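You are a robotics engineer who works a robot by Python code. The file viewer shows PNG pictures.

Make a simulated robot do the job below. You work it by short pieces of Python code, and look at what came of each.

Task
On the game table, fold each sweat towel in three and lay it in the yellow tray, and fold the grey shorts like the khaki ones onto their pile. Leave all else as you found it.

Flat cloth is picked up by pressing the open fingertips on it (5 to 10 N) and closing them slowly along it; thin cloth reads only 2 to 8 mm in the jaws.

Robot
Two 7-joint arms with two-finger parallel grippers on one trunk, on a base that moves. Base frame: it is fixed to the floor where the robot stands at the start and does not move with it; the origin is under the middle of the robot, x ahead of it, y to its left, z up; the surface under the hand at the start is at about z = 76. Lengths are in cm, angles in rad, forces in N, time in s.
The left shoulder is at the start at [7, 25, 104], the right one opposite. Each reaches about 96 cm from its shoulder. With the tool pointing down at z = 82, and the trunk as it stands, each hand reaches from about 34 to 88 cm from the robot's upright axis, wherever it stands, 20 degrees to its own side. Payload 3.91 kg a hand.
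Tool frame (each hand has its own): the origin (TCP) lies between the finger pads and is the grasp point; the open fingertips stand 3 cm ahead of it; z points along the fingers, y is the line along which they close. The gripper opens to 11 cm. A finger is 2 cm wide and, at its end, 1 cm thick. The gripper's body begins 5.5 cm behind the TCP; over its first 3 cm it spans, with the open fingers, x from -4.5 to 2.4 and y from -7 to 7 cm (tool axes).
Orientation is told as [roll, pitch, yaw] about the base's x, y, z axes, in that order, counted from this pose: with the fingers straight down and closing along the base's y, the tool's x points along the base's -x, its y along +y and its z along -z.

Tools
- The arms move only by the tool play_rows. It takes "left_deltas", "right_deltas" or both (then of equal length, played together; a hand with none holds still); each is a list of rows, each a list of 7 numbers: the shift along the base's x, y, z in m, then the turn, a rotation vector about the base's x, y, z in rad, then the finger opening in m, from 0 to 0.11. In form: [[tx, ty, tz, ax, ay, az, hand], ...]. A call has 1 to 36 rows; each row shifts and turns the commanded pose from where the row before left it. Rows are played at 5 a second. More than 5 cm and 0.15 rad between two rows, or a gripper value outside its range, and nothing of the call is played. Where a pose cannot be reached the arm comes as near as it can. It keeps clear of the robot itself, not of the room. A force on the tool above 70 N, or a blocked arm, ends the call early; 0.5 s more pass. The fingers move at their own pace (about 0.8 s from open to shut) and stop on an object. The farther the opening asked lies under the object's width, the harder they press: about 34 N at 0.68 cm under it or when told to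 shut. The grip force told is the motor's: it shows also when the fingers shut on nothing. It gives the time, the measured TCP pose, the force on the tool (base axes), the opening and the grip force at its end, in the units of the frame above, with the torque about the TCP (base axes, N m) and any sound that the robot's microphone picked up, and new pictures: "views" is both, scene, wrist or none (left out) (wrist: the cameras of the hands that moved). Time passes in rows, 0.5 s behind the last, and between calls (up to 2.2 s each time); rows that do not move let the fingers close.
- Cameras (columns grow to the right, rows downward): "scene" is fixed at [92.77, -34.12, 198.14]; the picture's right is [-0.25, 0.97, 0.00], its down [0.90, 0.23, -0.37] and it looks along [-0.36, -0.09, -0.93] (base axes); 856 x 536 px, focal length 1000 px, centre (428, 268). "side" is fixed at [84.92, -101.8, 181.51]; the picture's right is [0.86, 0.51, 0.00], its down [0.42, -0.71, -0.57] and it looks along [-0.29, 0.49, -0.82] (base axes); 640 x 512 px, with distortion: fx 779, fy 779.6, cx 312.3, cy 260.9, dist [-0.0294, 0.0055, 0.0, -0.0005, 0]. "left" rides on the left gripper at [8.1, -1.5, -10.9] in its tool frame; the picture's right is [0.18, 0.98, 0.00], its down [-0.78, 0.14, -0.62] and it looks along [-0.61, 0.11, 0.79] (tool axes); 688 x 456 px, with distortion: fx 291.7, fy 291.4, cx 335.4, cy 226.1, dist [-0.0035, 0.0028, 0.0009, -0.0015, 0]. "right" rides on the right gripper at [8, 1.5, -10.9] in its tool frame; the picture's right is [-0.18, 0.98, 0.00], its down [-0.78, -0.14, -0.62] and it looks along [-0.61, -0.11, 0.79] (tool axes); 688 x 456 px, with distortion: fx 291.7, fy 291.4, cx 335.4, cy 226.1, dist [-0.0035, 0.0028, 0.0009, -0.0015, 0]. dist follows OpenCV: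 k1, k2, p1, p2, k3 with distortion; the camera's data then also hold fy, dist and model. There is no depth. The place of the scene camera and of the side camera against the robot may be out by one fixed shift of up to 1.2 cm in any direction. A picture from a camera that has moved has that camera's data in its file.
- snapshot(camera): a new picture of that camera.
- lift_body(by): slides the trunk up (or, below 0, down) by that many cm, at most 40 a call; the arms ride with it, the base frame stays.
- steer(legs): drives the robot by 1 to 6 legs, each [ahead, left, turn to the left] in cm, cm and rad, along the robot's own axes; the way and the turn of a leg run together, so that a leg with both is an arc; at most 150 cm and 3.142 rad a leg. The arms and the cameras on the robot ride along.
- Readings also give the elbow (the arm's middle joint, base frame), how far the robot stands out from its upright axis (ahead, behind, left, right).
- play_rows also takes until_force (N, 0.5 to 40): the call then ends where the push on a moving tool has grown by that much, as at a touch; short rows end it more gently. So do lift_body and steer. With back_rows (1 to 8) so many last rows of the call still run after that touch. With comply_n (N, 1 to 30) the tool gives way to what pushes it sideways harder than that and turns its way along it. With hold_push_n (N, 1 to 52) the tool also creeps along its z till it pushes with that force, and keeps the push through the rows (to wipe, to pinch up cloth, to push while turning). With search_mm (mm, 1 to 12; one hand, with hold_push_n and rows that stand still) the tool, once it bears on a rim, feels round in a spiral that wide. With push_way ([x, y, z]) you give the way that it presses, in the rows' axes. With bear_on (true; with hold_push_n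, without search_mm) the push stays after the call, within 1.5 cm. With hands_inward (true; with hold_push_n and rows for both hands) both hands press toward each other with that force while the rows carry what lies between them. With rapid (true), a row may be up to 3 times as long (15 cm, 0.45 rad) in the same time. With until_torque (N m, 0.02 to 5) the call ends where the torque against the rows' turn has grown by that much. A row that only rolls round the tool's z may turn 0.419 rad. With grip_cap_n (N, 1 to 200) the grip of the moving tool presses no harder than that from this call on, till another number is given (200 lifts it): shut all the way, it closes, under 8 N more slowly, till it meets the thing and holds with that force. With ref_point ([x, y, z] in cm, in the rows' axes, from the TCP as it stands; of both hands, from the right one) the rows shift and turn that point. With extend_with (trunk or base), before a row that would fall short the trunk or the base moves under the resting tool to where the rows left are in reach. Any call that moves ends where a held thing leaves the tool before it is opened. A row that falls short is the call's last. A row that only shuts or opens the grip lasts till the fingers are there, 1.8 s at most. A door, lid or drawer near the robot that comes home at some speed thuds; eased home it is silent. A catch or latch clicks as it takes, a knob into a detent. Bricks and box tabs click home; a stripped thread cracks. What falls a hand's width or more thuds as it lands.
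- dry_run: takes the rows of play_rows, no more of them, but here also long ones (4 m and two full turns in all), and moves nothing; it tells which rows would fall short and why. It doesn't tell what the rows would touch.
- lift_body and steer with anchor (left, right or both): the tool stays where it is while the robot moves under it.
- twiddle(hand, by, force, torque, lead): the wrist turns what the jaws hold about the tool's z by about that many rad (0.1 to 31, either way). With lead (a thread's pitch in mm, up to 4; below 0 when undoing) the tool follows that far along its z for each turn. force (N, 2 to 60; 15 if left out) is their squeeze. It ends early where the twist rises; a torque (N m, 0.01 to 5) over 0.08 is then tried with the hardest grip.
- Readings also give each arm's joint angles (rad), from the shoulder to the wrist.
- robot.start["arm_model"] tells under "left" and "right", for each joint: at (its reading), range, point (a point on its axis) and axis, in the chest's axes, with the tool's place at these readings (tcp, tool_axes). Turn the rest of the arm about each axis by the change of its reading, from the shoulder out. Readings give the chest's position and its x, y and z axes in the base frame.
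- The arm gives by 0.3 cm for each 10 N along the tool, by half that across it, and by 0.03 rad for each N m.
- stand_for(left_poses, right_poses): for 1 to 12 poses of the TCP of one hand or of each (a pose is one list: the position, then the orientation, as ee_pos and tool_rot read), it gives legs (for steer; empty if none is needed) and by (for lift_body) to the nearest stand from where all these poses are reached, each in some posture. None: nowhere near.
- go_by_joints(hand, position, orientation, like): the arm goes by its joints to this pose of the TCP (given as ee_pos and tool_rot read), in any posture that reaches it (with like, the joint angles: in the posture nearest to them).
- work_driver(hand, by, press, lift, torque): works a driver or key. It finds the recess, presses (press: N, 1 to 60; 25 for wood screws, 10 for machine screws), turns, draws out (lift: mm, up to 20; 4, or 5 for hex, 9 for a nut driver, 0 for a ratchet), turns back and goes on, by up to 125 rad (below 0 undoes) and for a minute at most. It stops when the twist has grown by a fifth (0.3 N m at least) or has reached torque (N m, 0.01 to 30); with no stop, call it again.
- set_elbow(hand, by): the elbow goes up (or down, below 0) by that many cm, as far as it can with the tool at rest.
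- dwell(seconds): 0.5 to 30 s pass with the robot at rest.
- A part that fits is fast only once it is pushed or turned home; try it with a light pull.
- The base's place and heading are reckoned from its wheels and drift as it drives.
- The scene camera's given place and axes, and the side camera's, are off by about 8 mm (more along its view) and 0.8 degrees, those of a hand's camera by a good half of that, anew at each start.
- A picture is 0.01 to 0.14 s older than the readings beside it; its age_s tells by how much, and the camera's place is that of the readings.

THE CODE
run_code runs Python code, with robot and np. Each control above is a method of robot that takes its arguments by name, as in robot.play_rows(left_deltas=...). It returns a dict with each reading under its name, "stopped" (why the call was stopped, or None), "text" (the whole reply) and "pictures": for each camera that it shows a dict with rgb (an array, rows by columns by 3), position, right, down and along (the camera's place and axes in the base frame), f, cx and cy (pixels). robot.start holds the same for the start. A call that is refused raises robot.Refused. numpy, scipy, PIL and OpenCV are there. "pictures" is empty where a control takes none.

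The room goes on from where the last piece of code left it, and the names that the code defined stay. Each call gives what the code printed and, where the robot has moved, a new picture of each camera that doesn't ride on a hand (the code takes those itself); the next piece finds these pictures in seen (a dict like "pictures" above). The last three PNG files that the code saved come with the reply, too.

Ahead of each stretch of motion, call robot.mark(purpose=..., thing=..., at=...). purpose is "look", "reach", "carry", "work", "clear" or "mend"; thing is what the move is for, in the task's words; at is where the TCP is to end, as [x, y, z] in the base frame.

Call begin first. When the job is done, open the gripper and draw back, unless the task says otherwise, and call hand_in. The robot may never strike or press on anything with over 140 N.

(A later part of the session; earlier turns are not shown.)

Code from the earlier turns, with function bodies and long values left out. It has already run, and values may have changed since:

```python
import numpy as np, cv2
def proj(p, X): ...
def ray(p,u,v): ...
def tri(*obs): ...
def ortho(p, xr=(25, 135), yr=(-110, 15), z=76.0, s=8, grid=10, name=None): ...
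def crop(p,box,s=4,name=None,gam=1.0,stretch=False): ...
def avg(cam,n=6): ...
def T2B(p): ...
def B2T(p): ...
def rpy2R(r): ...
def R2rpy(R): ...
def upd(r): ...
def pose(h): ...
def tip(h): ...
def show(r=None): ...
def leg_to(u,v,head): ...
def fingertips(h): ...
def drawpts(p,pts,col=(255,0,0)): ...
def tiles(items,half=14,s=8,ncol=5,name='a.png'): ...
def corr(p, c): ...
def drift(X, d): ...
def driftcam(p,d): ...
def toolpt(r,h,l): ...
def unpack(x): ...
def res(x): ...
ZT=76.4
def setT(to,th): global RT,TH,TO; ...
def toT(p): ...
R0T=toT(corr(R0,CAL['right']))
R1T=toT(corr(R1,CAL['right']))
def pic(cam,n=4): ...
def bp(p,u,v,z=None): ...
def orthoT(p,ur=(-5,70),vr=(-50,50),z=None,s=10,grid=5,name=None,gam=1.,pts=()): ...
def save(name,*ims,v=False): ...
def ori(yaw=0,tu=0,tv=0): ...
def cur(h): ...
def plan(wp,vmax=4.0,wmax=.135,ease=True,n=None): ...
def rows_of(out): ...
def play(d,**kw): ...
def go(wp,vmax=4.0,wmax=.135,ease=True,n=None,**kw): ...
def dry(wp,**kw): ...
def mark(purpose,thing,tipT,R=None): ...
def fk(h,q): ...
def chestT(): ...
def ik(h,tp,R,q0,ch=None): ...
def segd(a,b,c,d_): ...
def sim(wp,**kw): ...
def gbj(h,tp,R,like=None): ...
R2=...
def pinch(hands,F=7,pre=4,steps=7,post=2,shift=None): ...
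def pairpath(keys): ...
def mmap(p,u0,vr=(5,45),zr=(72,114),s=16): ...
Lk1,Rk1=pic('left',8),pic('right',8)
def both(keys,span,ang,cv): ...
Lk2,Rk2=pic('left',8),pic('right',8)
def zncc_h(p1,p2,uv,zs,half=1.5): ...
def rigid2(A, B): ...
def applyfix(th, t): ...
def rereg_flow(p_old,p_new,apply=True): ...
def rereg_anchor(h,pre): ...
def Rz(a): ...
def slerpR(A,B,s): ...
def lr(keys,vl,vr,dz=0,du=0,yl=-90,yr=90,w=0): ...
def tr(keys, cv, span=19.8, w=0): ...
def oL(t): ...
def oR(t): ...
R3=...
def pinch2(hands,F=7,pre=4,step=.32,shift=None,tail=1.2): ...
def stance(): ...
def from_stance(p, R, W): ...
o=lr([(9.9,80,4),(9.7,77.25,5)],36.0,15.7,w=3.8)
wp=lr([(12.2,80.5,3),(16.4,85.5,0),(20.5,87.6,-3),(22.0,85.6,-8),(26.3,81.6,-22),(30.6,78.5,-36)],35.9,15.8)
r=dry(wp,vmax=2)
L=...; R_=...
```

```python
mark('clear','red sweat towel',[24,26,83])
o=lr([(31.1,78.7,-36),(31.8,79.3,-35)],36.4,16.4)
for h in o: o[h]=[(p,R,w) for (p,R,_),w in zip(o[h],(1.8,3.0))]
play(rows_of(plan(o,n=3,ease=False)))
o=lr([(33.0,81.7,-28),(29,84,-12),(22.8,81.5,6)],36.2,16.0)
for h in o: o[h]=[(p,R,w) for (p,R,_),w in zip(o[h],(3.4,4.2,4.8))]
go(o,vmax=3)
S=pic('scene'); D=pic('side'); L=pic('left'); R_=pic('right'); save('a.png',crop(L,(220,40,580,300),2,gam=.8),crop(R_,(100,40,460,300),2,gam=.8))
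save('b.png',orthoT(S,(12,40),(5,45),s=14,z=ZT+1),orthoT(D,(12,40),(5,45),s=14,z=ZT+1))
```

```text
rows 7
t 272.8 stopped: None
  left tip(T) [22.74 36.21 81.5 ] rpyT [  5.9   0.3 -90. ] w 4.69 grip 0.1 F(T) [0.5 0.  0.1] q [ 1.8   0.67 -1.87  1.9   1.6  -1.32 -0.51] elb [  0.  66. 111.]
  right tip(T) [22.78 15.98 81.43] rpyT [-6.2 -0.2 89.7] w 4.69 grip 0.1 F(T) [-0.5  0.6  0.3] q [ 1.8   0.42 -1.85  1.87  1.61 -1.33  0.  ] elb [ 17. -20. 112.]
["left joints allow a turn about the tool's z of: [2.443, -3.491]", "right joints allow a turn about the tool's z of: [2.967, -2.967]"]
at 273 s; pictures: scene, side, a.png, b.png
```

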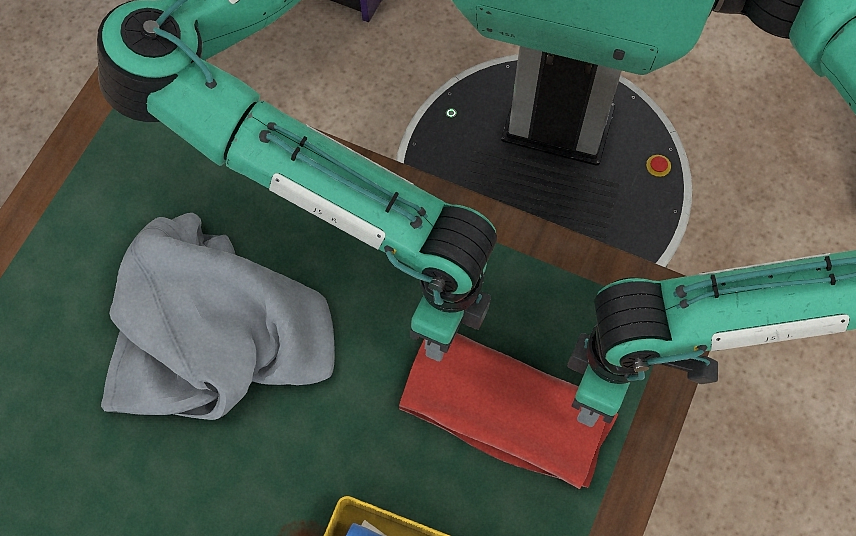

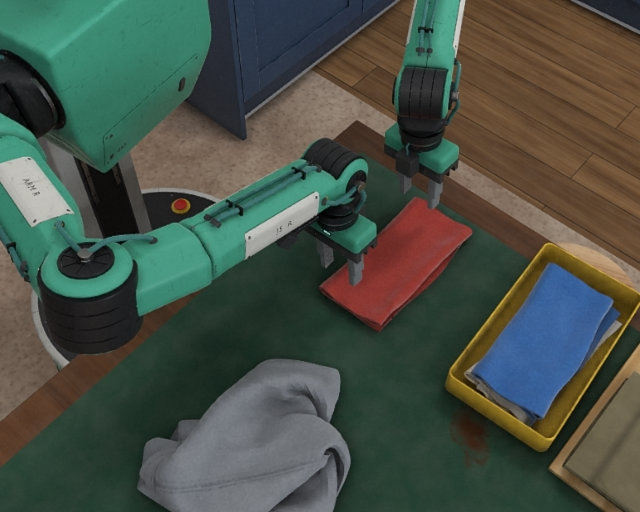

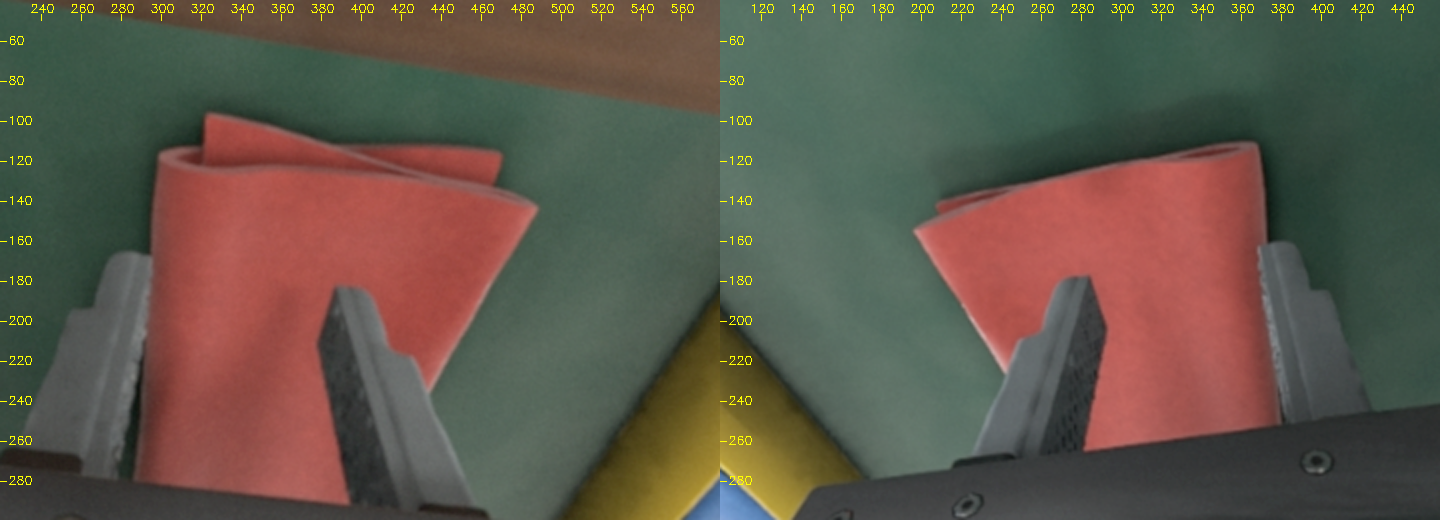

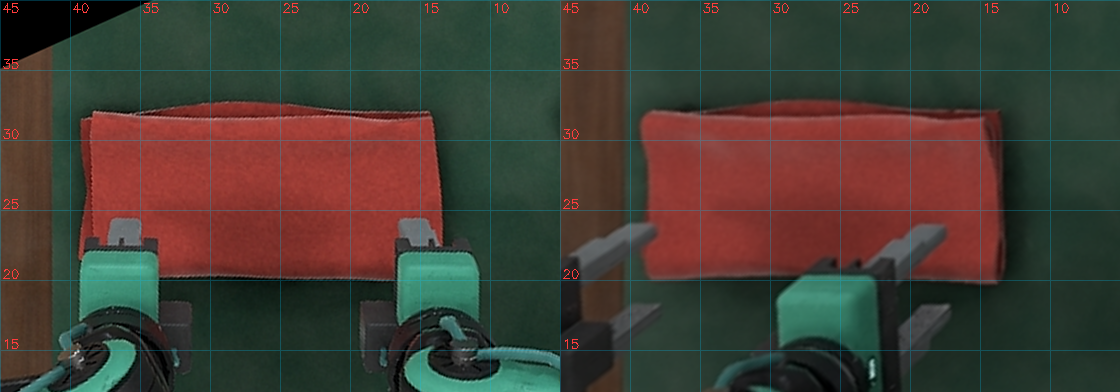

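```python
wp={'left':[([22.0,36.2,79.5],ori(-90,9),4.8),([21.9,36.2,77.3],ori(-90,10),4.8)],'right':[([21.7,15.9,79.5],ori(90,9),4.8),([21.6,15.9,77.3],ori(90,10),4.8)]}
mark('reach','red sweat towel',[21.8,26,77]); go(wp,vmax=2)
pinch(['left','right'],F=5,pre=5,steps=11,post=1,shift={'left':[1.8,-.15,0],'right':[1.8,.15,0]})
L=pic('left'); R_=pic('right'); save('a.png',crop(L,(230,80,470,280),3,gam=.8),crop(R_,(230,80,470,280),3,gam=.8))
```

```text
rows 4
t 274.0 stopped: None
  left tip(T) [21.87 36.19 77.32] rpyT [ 10.   -0.3 -90. ] w 4.69 grip 0.0 F(T) [ 0.1 -0.1 -0.1] q [ 1.74  0.7  -1.91  1.96  1.44 -1.23 -0.42] elb [ -0.  67. 109.]
  right tip(T) [21.55 15.94 77.31] rpyT [-9.7  0.1 90.1] w 4.69 grip 0.1 F(T) [-0.1  1.   0.6] q [ 1.76  0.4  -1.91  1.93  1.46 -1.28  0.11] elb [ 17. -20. 110.]
["left joints allow a turn about the tool's z of: [2.443, -3.491]", "right joints allow a turn about the tool's z of: [2.967, -2.967]"]
t 277.6 stopped: None
  left tip(T) [23.78 35.81 77.24] rpyT [ 10.2  -0.2 -90.1] w 0.73 grip 30.9 F(T) [-1.1 -2.5  7.3] q [ 1.72  0.67 -1.89  1.9   1.45 -1.23 -0.46] elb [  1.  66. 108.]
  right tip(T) [23.25 16.06 77.1 ] rpyT [-9.9  0.3 90.2] w 0.82 grip 31.9 F(T) [-3.4  0.4  6.7] q [ 1.74  0.4  -1.9   1.88  1.46 -1.28  0.06] elb [ 18. -19. 110.]
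[]
at 278 s; pictures: scene, side, a.png
```

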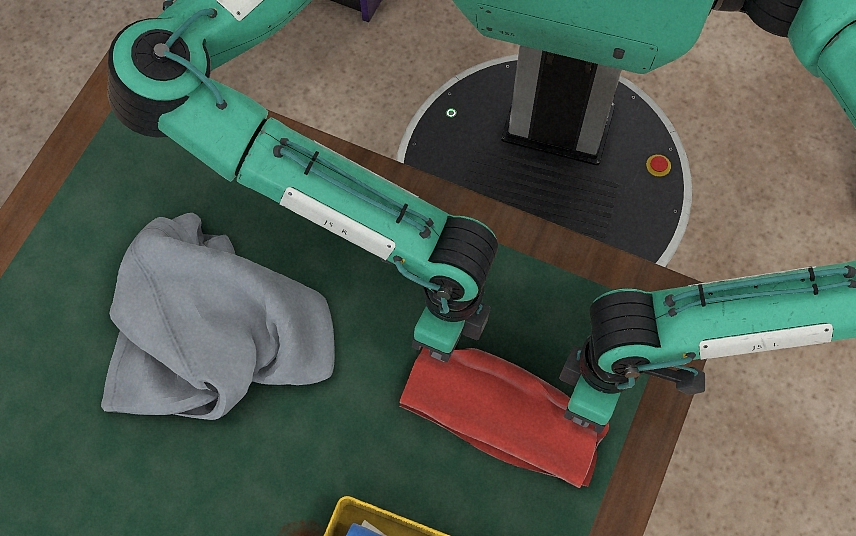

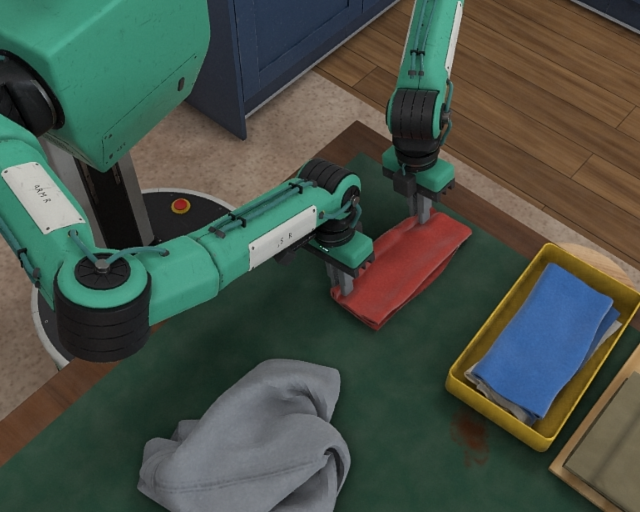

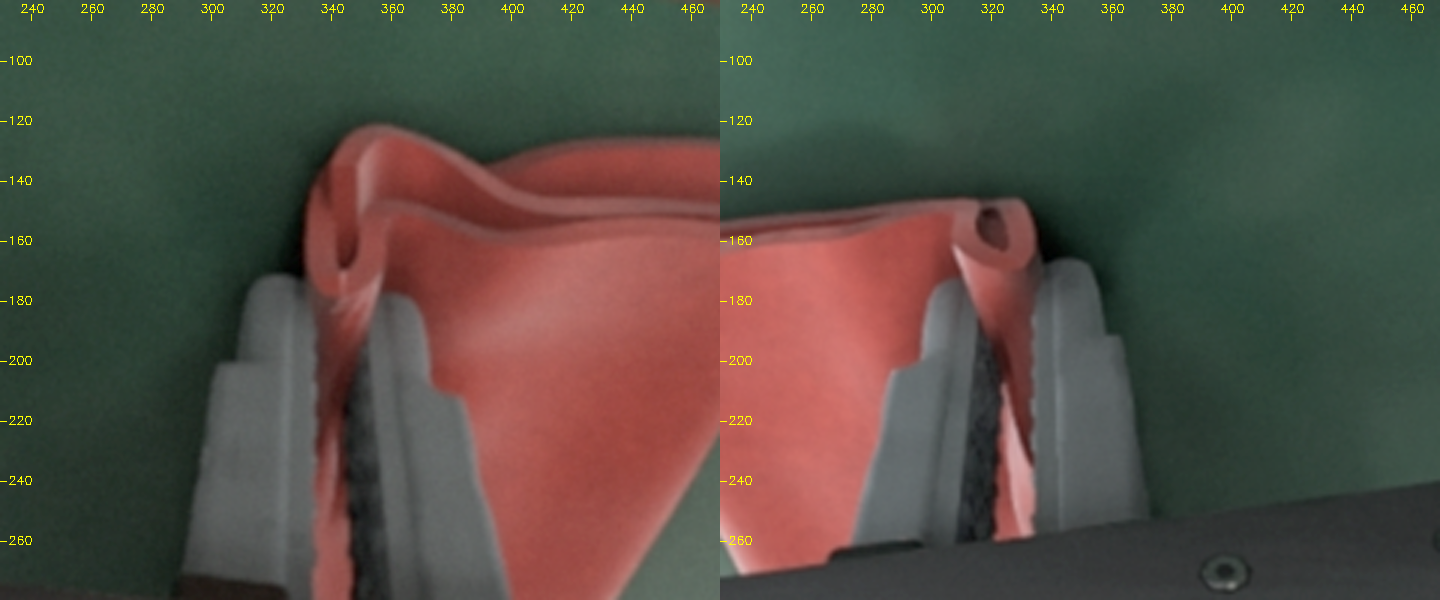

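```python
show()
import inspect
```

```text
t 277.6 stopped: None
  left tip(T) [23.78 35.81 77.24] rpyT [ 10.2  -0.2 -90.1] w 0.73 grip 30.9 F(T) [-1.1 -2.5  7.3] q [ 1.72  0.67 -1.89  1.9   1.45 -1.23 -0.46] elb [  1.  66. 108.]
  right tip(T) [23.25 16.06 77.1 ] rpyT [-9.9  0.3 90.2] w 0.82 grip 31.9 F(T) [-3.4  0.4  6.7] q [ 1.74  0.4  -1.9   1.88  1.46 -1.28  0.06] elb [ 18. -19. 110.]
at 278 s; pictures: none, as the robot has not moved
```

```python
wp=tr([(24.2,80.5,12,0,26.0),(30,90.5,25,1,26.6),(42,95,38,2,27.6),(53,94.5,45,3,28.2)],28.2)
r=dry(wp,vmax=3)
if 'short' not in r['text']:
    mark('carry','red sweat towel',[50,28.2,82.5])
    r=go(wp,vmax=3)
    S=pic('scene');D=pic('side');L=pic('left',2);R_=pic('right',2)
    save('a.png',D['rgb']); save('b.png',L['rgb'],R_['rgb'])
```

```text
15 every row is in reach
rows 15
t 281.2 stopped: None
  left tip(T) [52.51 38.25 94.15] rpyT [ 45.1   0.  -86.7] w 0.66 grip 28.6 F(T) [ 0.2  0.4 -0.6] q [ 1.78  0.42 -1.77  1.25  1.18 -0.97 -0.65] elb [  6.  58. 111.]
  right tip(T) [53.71 18.3  94.21] rpyT [-45.3  -0.1  93. ] w 0.73 grip 28.7 F(T) [-0.   1.5 -0.7] q [ 1.85  0.25 -1.89  1.22  1.17 -1.07 -0.33] elb [ 17. -14. 114.]
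["left joints allow a turn about the tool's z of: [2.269, -4.712]", "right joints allow a turn about the tool's z of: [4.363, -2.618]"]
at 282 s; pictures: scene, side, a.png, b.png
```

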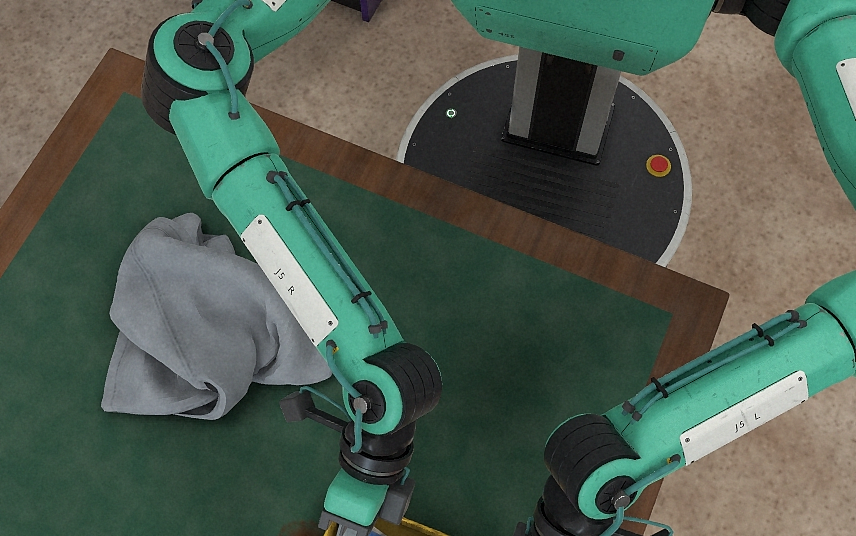

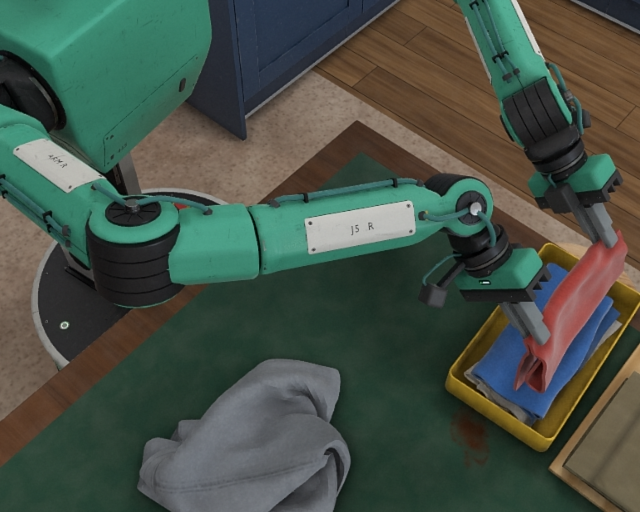

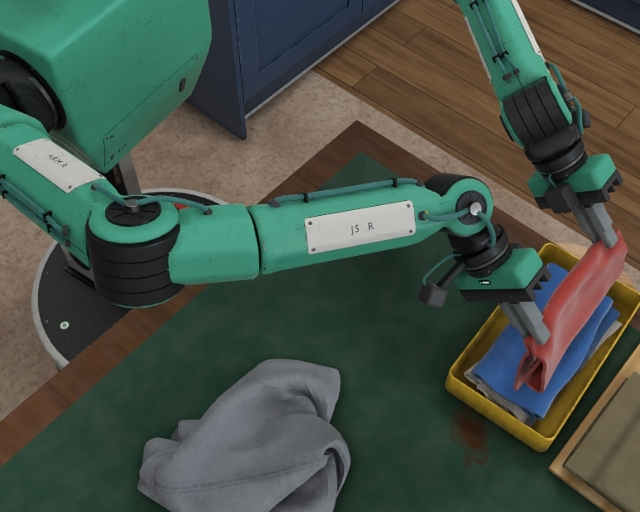

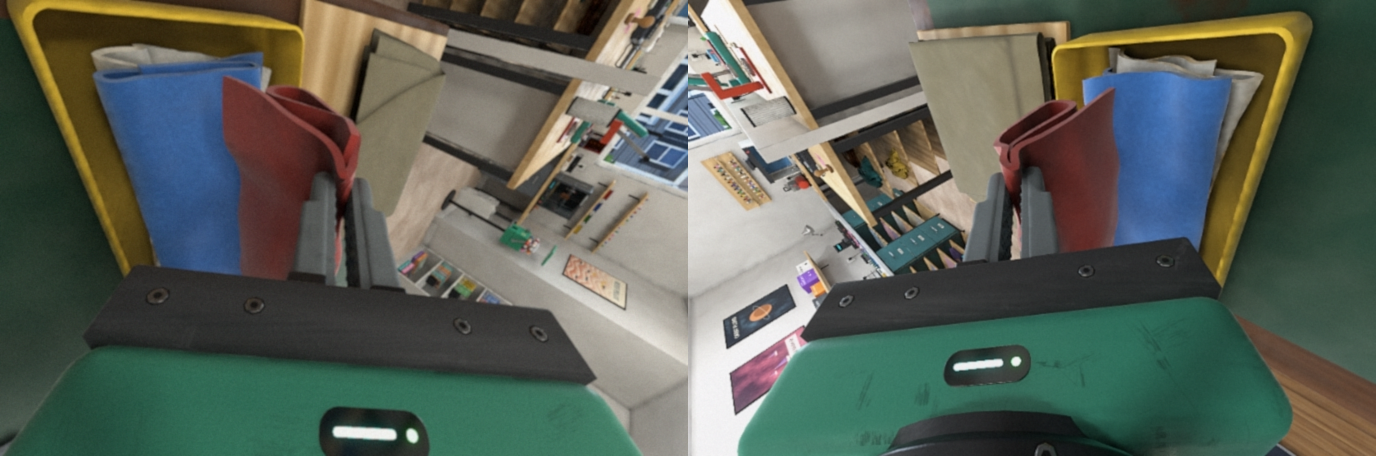

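```python
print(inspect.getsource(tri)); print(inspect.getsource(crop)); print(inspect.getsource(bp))
crop(D,(430,220,640,460),4,'a.png')
print(tri([(R_,427,88),(D,516,389)]))
print(tri([(R_,383,101),(D,541,391)]))
```

```text
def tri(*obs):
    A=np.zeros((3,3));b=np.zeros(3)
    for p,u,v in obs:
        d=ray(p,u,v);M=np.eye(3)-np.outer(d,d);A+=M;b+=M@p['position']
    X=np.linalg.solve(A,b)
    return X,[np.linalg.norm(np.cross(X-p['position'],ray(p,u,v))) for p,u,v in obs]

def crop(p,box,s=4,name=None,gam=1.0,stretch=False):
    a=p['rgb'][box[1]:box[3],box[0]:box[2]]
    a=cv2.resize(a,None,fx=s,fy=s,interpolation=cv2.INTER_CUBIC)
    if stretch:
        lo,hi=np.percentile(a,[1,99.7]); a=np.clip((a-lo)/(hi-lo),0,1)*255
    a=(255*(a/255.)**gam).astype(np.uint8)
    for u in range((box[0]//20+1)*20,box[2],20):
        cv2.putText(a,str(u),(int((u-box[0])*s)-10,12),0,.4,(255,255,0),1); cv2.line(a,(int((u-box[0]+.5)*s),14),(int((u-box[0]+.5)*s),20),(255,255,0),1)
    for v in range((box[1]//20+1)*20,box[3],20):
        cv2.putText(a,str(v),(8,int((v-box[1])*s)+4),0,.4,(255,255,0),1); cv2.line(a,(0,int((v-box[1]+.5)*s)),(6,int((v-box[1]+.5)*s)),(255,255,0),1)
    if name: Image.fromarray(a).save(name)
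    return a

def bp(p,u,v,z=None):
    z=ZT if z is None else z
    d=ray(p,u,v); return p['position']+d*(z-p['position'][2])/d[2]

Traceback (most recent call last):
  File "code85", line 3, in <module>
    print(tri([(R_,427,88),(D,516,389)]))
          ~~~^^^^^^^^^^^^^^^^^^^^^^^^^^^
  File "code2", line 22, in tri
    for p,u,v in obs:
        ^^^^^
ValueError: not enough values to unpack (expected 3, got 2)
at 282 s; pictures: a.png
```

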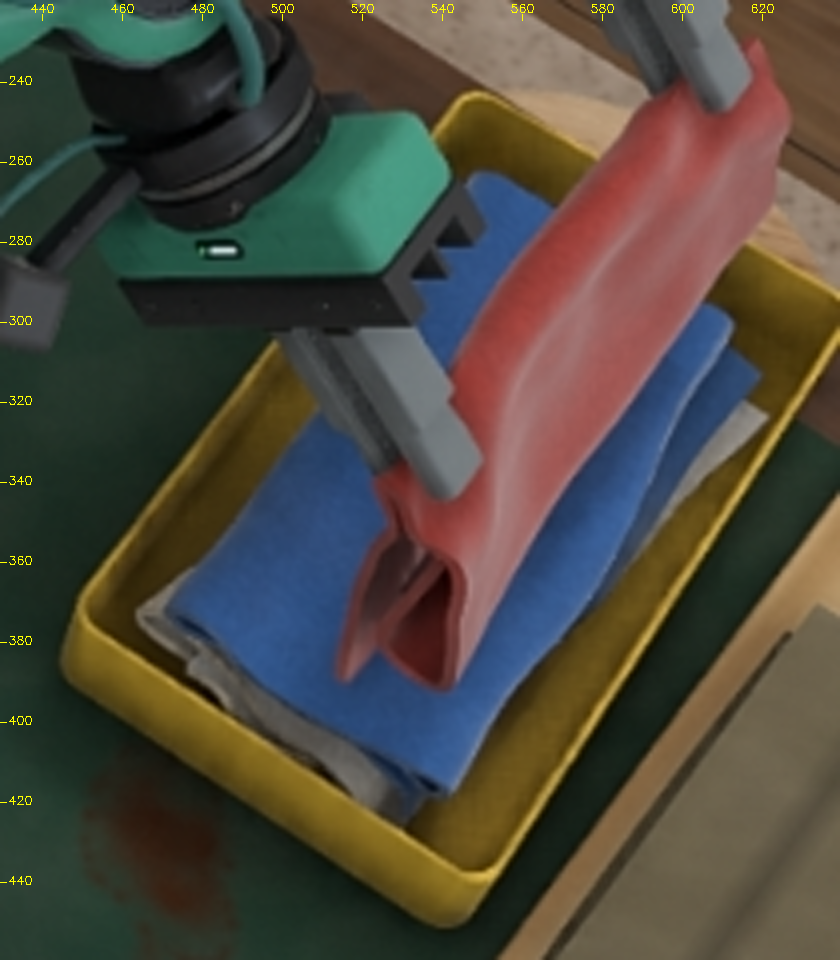

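```python
print('free corner R',tri((R_,427,88),(D,515.5,389.5)))
print('fold R',tri((R_,383,101),(D,541,391)))
print('blue near R',tri((R_,544,80),(D,473,373)))
print('blue far R',tri((R_,397,78),(D,542,418)))
print('blue near L',tri((L,94,72),(D,549,263)))
print('blue far L',tri((L,263,54),(D,618,314)))
for z in (84,85,86): print(z,bp(L,224,77,z),bp(L,272,88,z))
```

```text
free corner R (array([54.03348108, 16.03146962, 83.89340392]), [np.float64(0.2159672838521603), np.float64(0.21596728385216535)])
fold R (array([56.86884915, 17.01207954, 85.42040213]), [np.float64(0.03960555142245478), np.float64(0.0396055514224519)])
blue near R (array([47.7579191 , 15.86663282, 80.83236521]), [np.float64(0.2674333663021218), np.float64(0.26743336630212383)])
blue far R (array([58.86943264, 16.54972303, 80.69363956]), [np.float64(0.24584852665375972), np.float64(0.24584852665375095)])
blue near L (array([45.63582972, 40.30479657, 79.55604781]), [np.float64(0.21304611264335943), np.float64(0.21304611264337853)])
blue far L (array([58.66635612, 41.69736626, 76.6784138 ]), [np.float64(0.6002973917718167), np.float64(0.60029739177183)])
84 [51.50809235 41.53798008 84.        ] [55.14769434 41.00454522 84.        ]
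85 [50.9664449  41.76421179 85.        ] [54.40952006 41.2595807  85.        ]
86 [50.42479746 41.99044349 86.        ] [53.67134579 41.51461617 86.        ]
at 282 s; pictures: none, as the robot has not moved
```

```python
wp=tr([(57.3,93.2,45,3,28.0),(58.3,91.3,45,3,27.9),(54.8,89.2,46,3,27.9),(51.8,86.2,50,3,27.9),(49.6,83.0,54,3,27.9)],27.9)
r=dry(wp,vmax=1.8)
if 'short' not in r['text']:
    r=go(wp,vmax=1.8)
    D=pic('side');L=pic('left',2);R_=pic('right',2)
    crop(D,(430,220,640,460),4,'a.png'); save('b.png',L['rgb'],R_['rgb'])
```

```text
12 every row is in reach
rows 12
t 284.9 stopped: None
  left tip(T) [49.11 37.83 83.02] rpyT [ 53.8   0.2 -87.2] w 0.66 grip 28.5 F(T) [ 0.4  0.2 -0.8] q [ 1.63  0.51 -1.86  1.48  0.69 -0.86 -0.23] elb [  5.  62. 105.]
  right tip(T) [50.13 18.03 83.03] rpyT [-53.8   0.1  92.8] w 0.73 grip 28.3 F(T) [ 0.2  1.5 -1.5] q [ 1.72  0.29 -2.    1.44  0.74 -1.05  0.08] elb [ 18. -15. 109.]
["left joints allow a turn about the tool's z of: [3.316, -4.538]", "right joints allow a turn about the tool's z of: [4.189, -3.316]"]
at 285 s; pictures: scene, side, a.png, b.png
```

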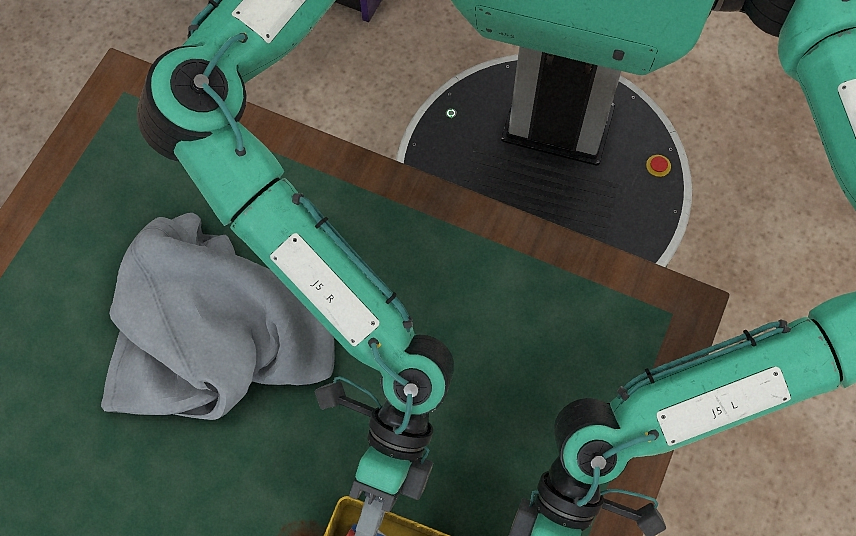

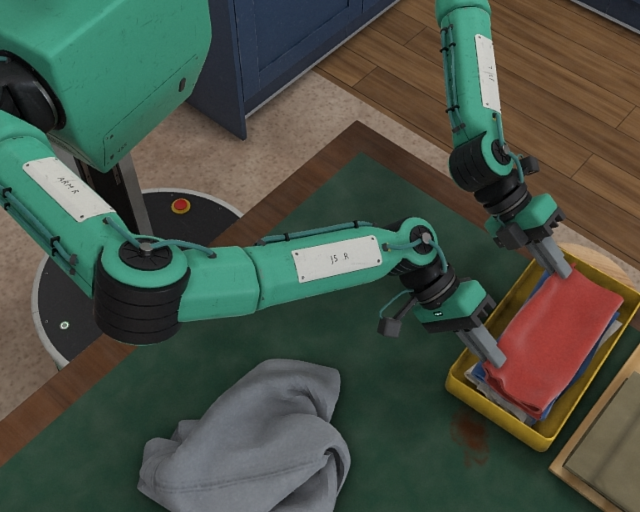

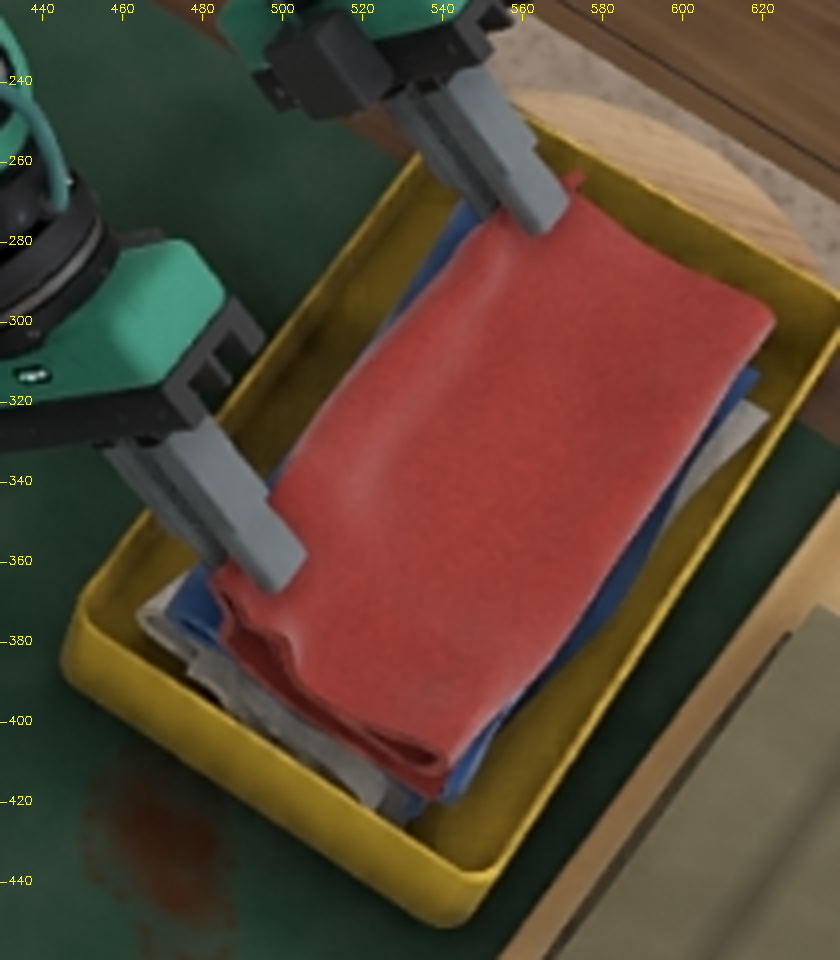

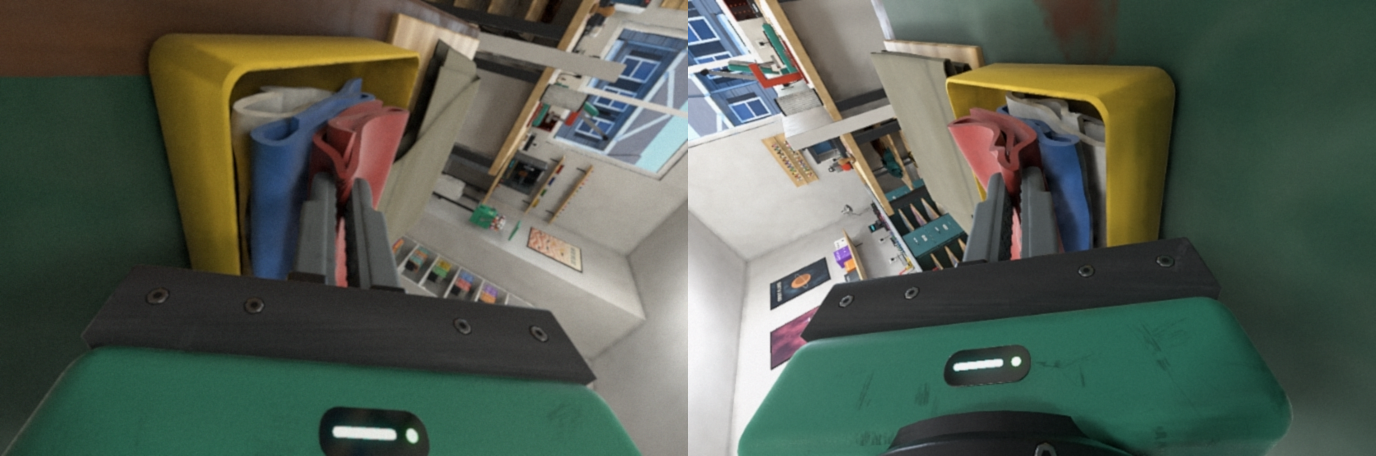

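```python
S=pic('scene',8);D=pic('side',8)
crop(S,(85,195,355,435),4,'a.png',stretch=True); crop(D,(120,340,370,512),4,'b.png',stretch=True)
orthoT(S,(8,56),(-38,12),z=78.5,s=20,name='c.png')
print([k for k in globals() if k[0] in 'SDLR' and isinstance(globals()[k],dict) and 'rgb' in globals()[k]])
```

```text
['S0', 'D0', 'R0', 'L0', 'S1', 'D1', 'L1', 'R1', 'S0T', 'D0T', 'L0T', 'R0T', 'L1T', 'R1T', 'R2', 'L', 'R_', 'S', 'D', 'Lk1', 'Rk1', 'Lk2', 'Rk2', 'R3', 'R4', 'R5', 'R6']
at 285 s; pictures: a.png, b.png, c.png
```

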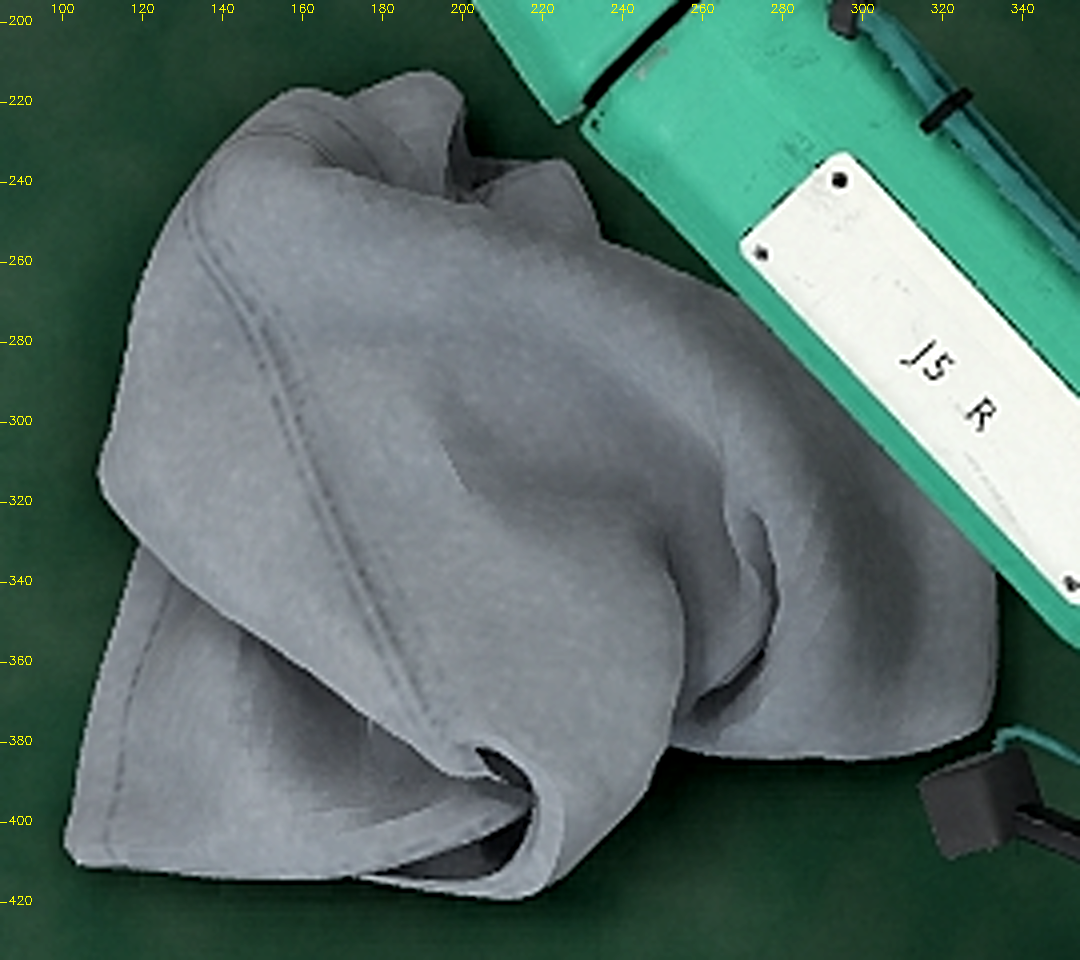

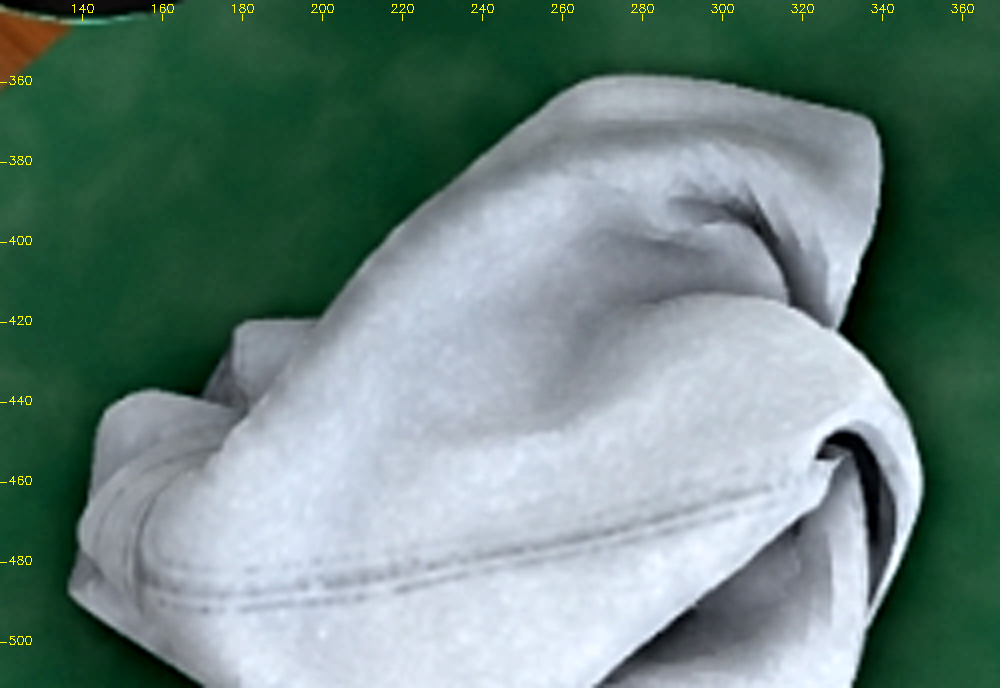

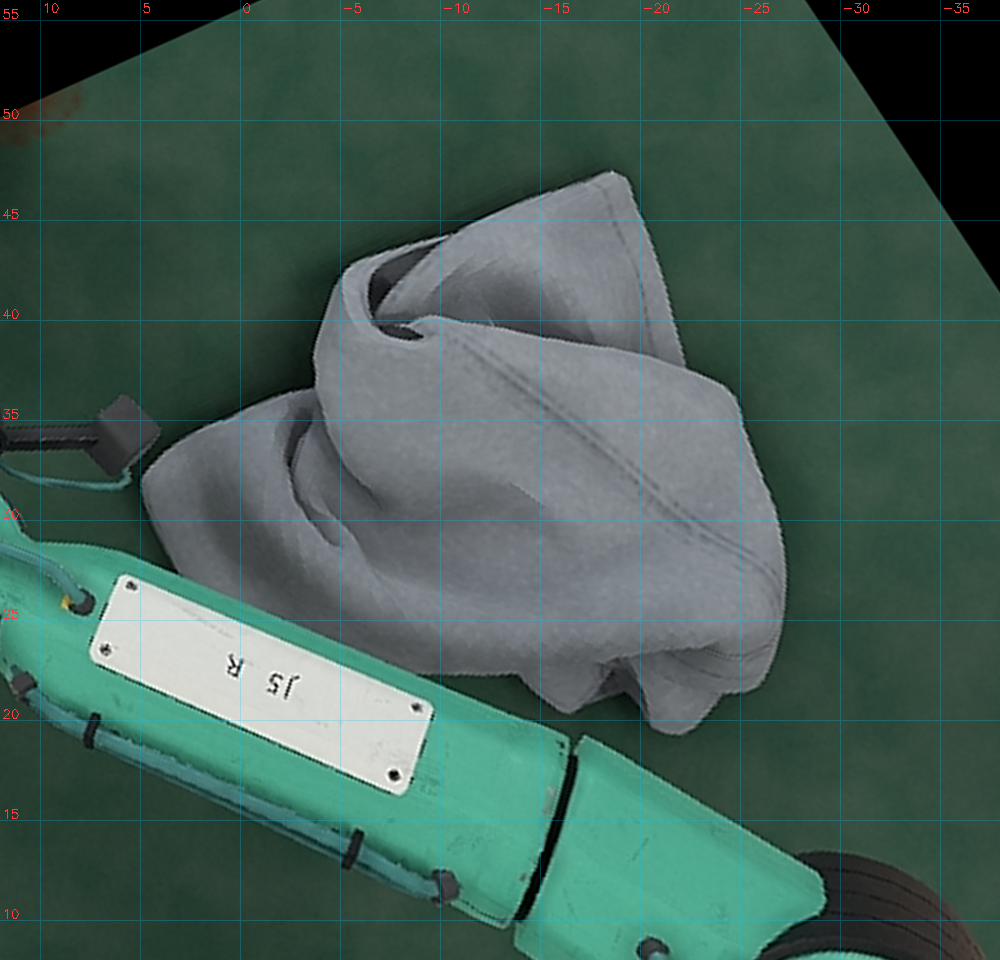

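```python
save('a.png',R0T['rgb'],R1T['rgb']); save('b.png',R2['rgb'],R3['rgb']); save('c.png',Rk1['rgb'],Rk2['rgb'])
for n in('R0T','R1T','R2','R3','R4','R5','R6','Rk1','Rk2'): print(n,globals()[n]['position'].round(0),np.round(globals()[n]['along'],2))
```

```text
R0T [ -2.   2. 106.] [ 0.62  0.   -0.78]
R1T [ -4. -27. 106.] [ 0.61 -0.1  -0.79]
R2 [ 17.   5. 117.] [ 0.87 -0.11 -0.47]
R3 [ 45. -11. 104.] [ 0.76 -0.17 -0.62]
R4 [ 44. -12. 104.] [ 0.76 -0.18 -0.63]
R5 [ 22.  24. 126.] [ 0.99 -0.1  -0.04]
R6 [ 22.  24. 126.] [ 0.99 -0.1  -0.04]
Rk1 [ 48.  27. 104.] [ 0.32 -0.62 -0.72]
Rk2 [ 40.  27. 106.] [ 0.25 -0.61 -0.75]
at 285 s; pictures: a.png, b.png, c.png
```

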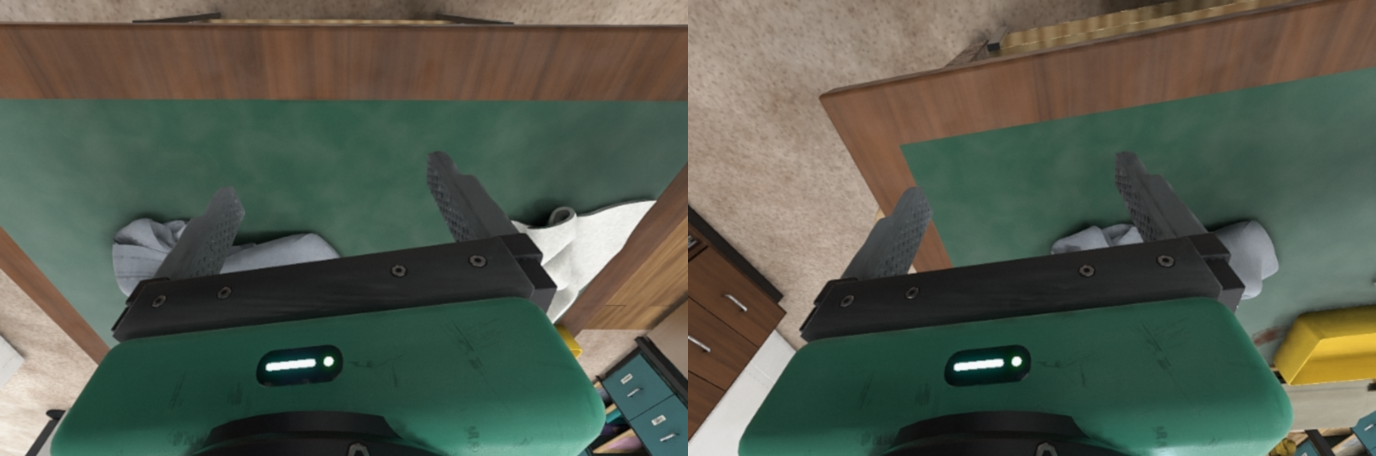

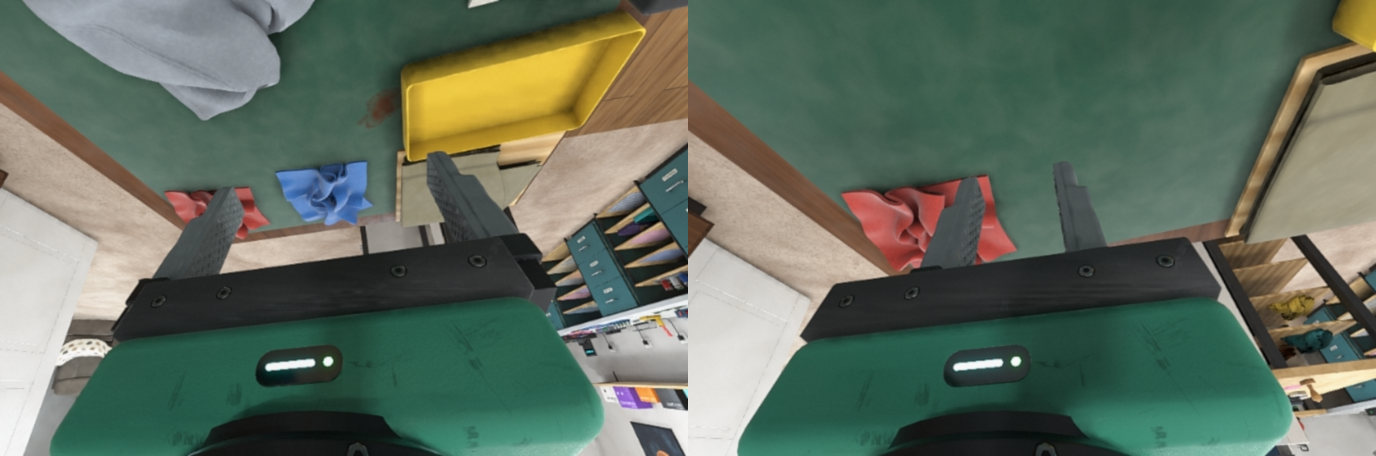

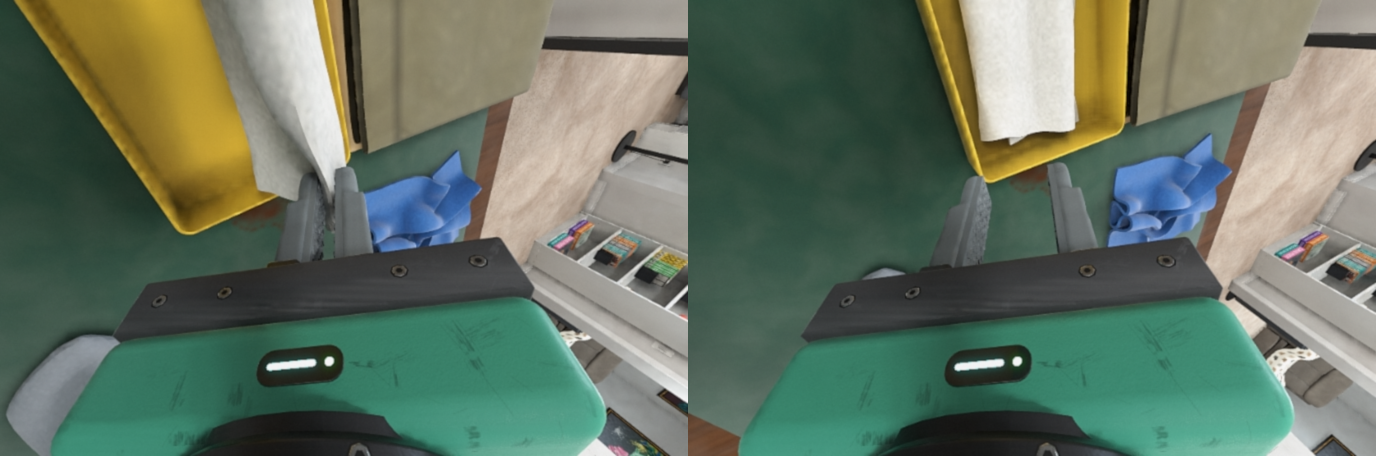

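```python
mark('clear','red sweat towel',[41,28,94])
wp=tr([(49.3,83.1,54,3,27.9,1.8),(48.5,83.6,54,3,27.9,2.8)],27.9)
d1=rows_of(plan(wp,1.0,.135,False,4))
wp=tr([(49.35,83.1,54,3,27.9,1.6),(48.9,83.35,54,3,27.9,2.4),(48.0,84.0,54,3,27.9,2.8),(46.0,85.8,52,3,27.9,2.8),(43,90,40,2,27.9,3.5),(41,95,24,0,27.9,4.5)],27.9)
r=dry(wp,vmax=2)
```

```text
10 every row is in reach
at 285 s; pictures: scene, side
```

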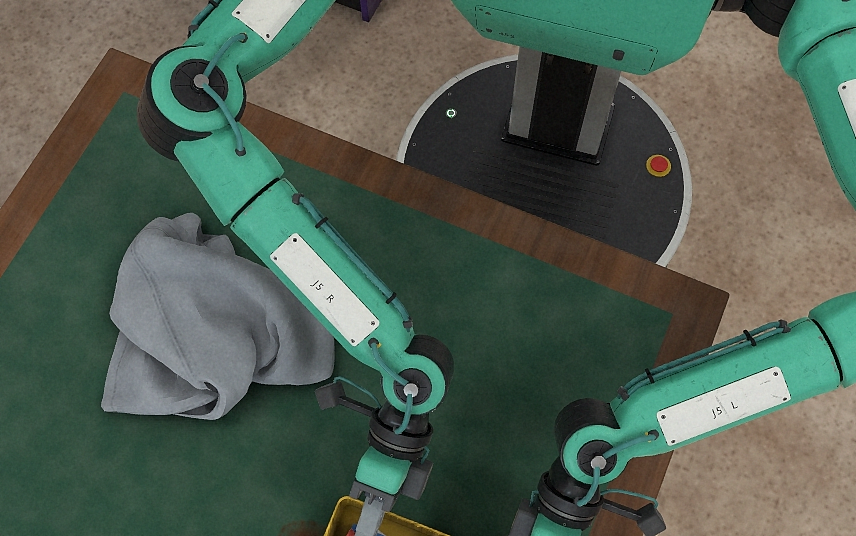

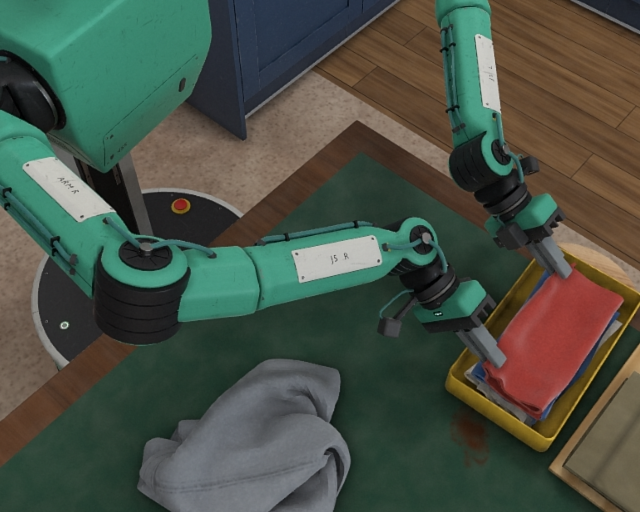

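```python
wp1=tr([(49.4,83.1,54,3,27.9,1.7),(48.9,83.4,54,3,27.9,2.8)],27.9)
r=go(wp1,n=5,ease=False)
wp=tr([(47.6,84.4,54,3,27.9,2.8),(45.6,86.4,51,3,27.9,2.8),(42.5,91,40,2,27.9,3.5),(40,96,24,0,27.9,4.5)],27.9)
r=go(wp,vmax=2.5)
D=pic('side');L=pic('left',2);R_=pic('right',2)
crop(D,(430,220,640,460),4,'a.png'); save('b.png',L['rgb'],R_['rgb'])
```

```text
rows 5
t 286.3 stopped: None
  left tip(T) [48.38 37.85 83.34] rpyT [ 54.   -0.2 -86.9] w 2.81 grip 0.1 F(T) [ 0.4  0.3 -0.6] q [ 1.63  0.53 -1.85  1.51  0.68 -0.87 -0.21] elb [  4.  62. 105.]
  right tip(T) [49.36 18.08 83.34] rpyT [-53.9   0.   93.2] w 2.84 grip 0.1 F(T) [ 0.4  1.7 -1.4] q [ 1.74  0.29 -2.02  1.48  0.74 -1.06  0.1 ] elb [ 18. -15. 110.]
["left joints allow a turn about the tool's z of: [3.316, -4.538]", "right joints allow a turn about the tool's z of: [4.189, -3.491]"]
rows 8
t 288.5 stopped: None
  left tip(T) [39.99 37.73 96.09] rpyT [ 24.1  -0.2 -90. ] w 4.36 grip 0.0 F(T) [ 0.   0.  -0.3] q [ 1.9   0.54 -1.75  1.47  1.55 -1.29 -0.76] elb [  2.  62. 115.]
  right tip(T) [40.01 18.03 96.06] rpyT [-24.1   0.   90.2] w 4.39 grip 0.0 F(T) [-0.5  1.2  0.2] q [ 1.94  0.32 -1.78  1.45  1.52 -1.39 -0.3 ] elb [ 16. -16. 117.]
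["left joints allow a turn about the tool's z of: [2.094, -3.665]", "right joints allow a turn about the tool's z of: [3.316, -2.618]"]
at 289 s; pictures: scene, side, a.png, b.png
```

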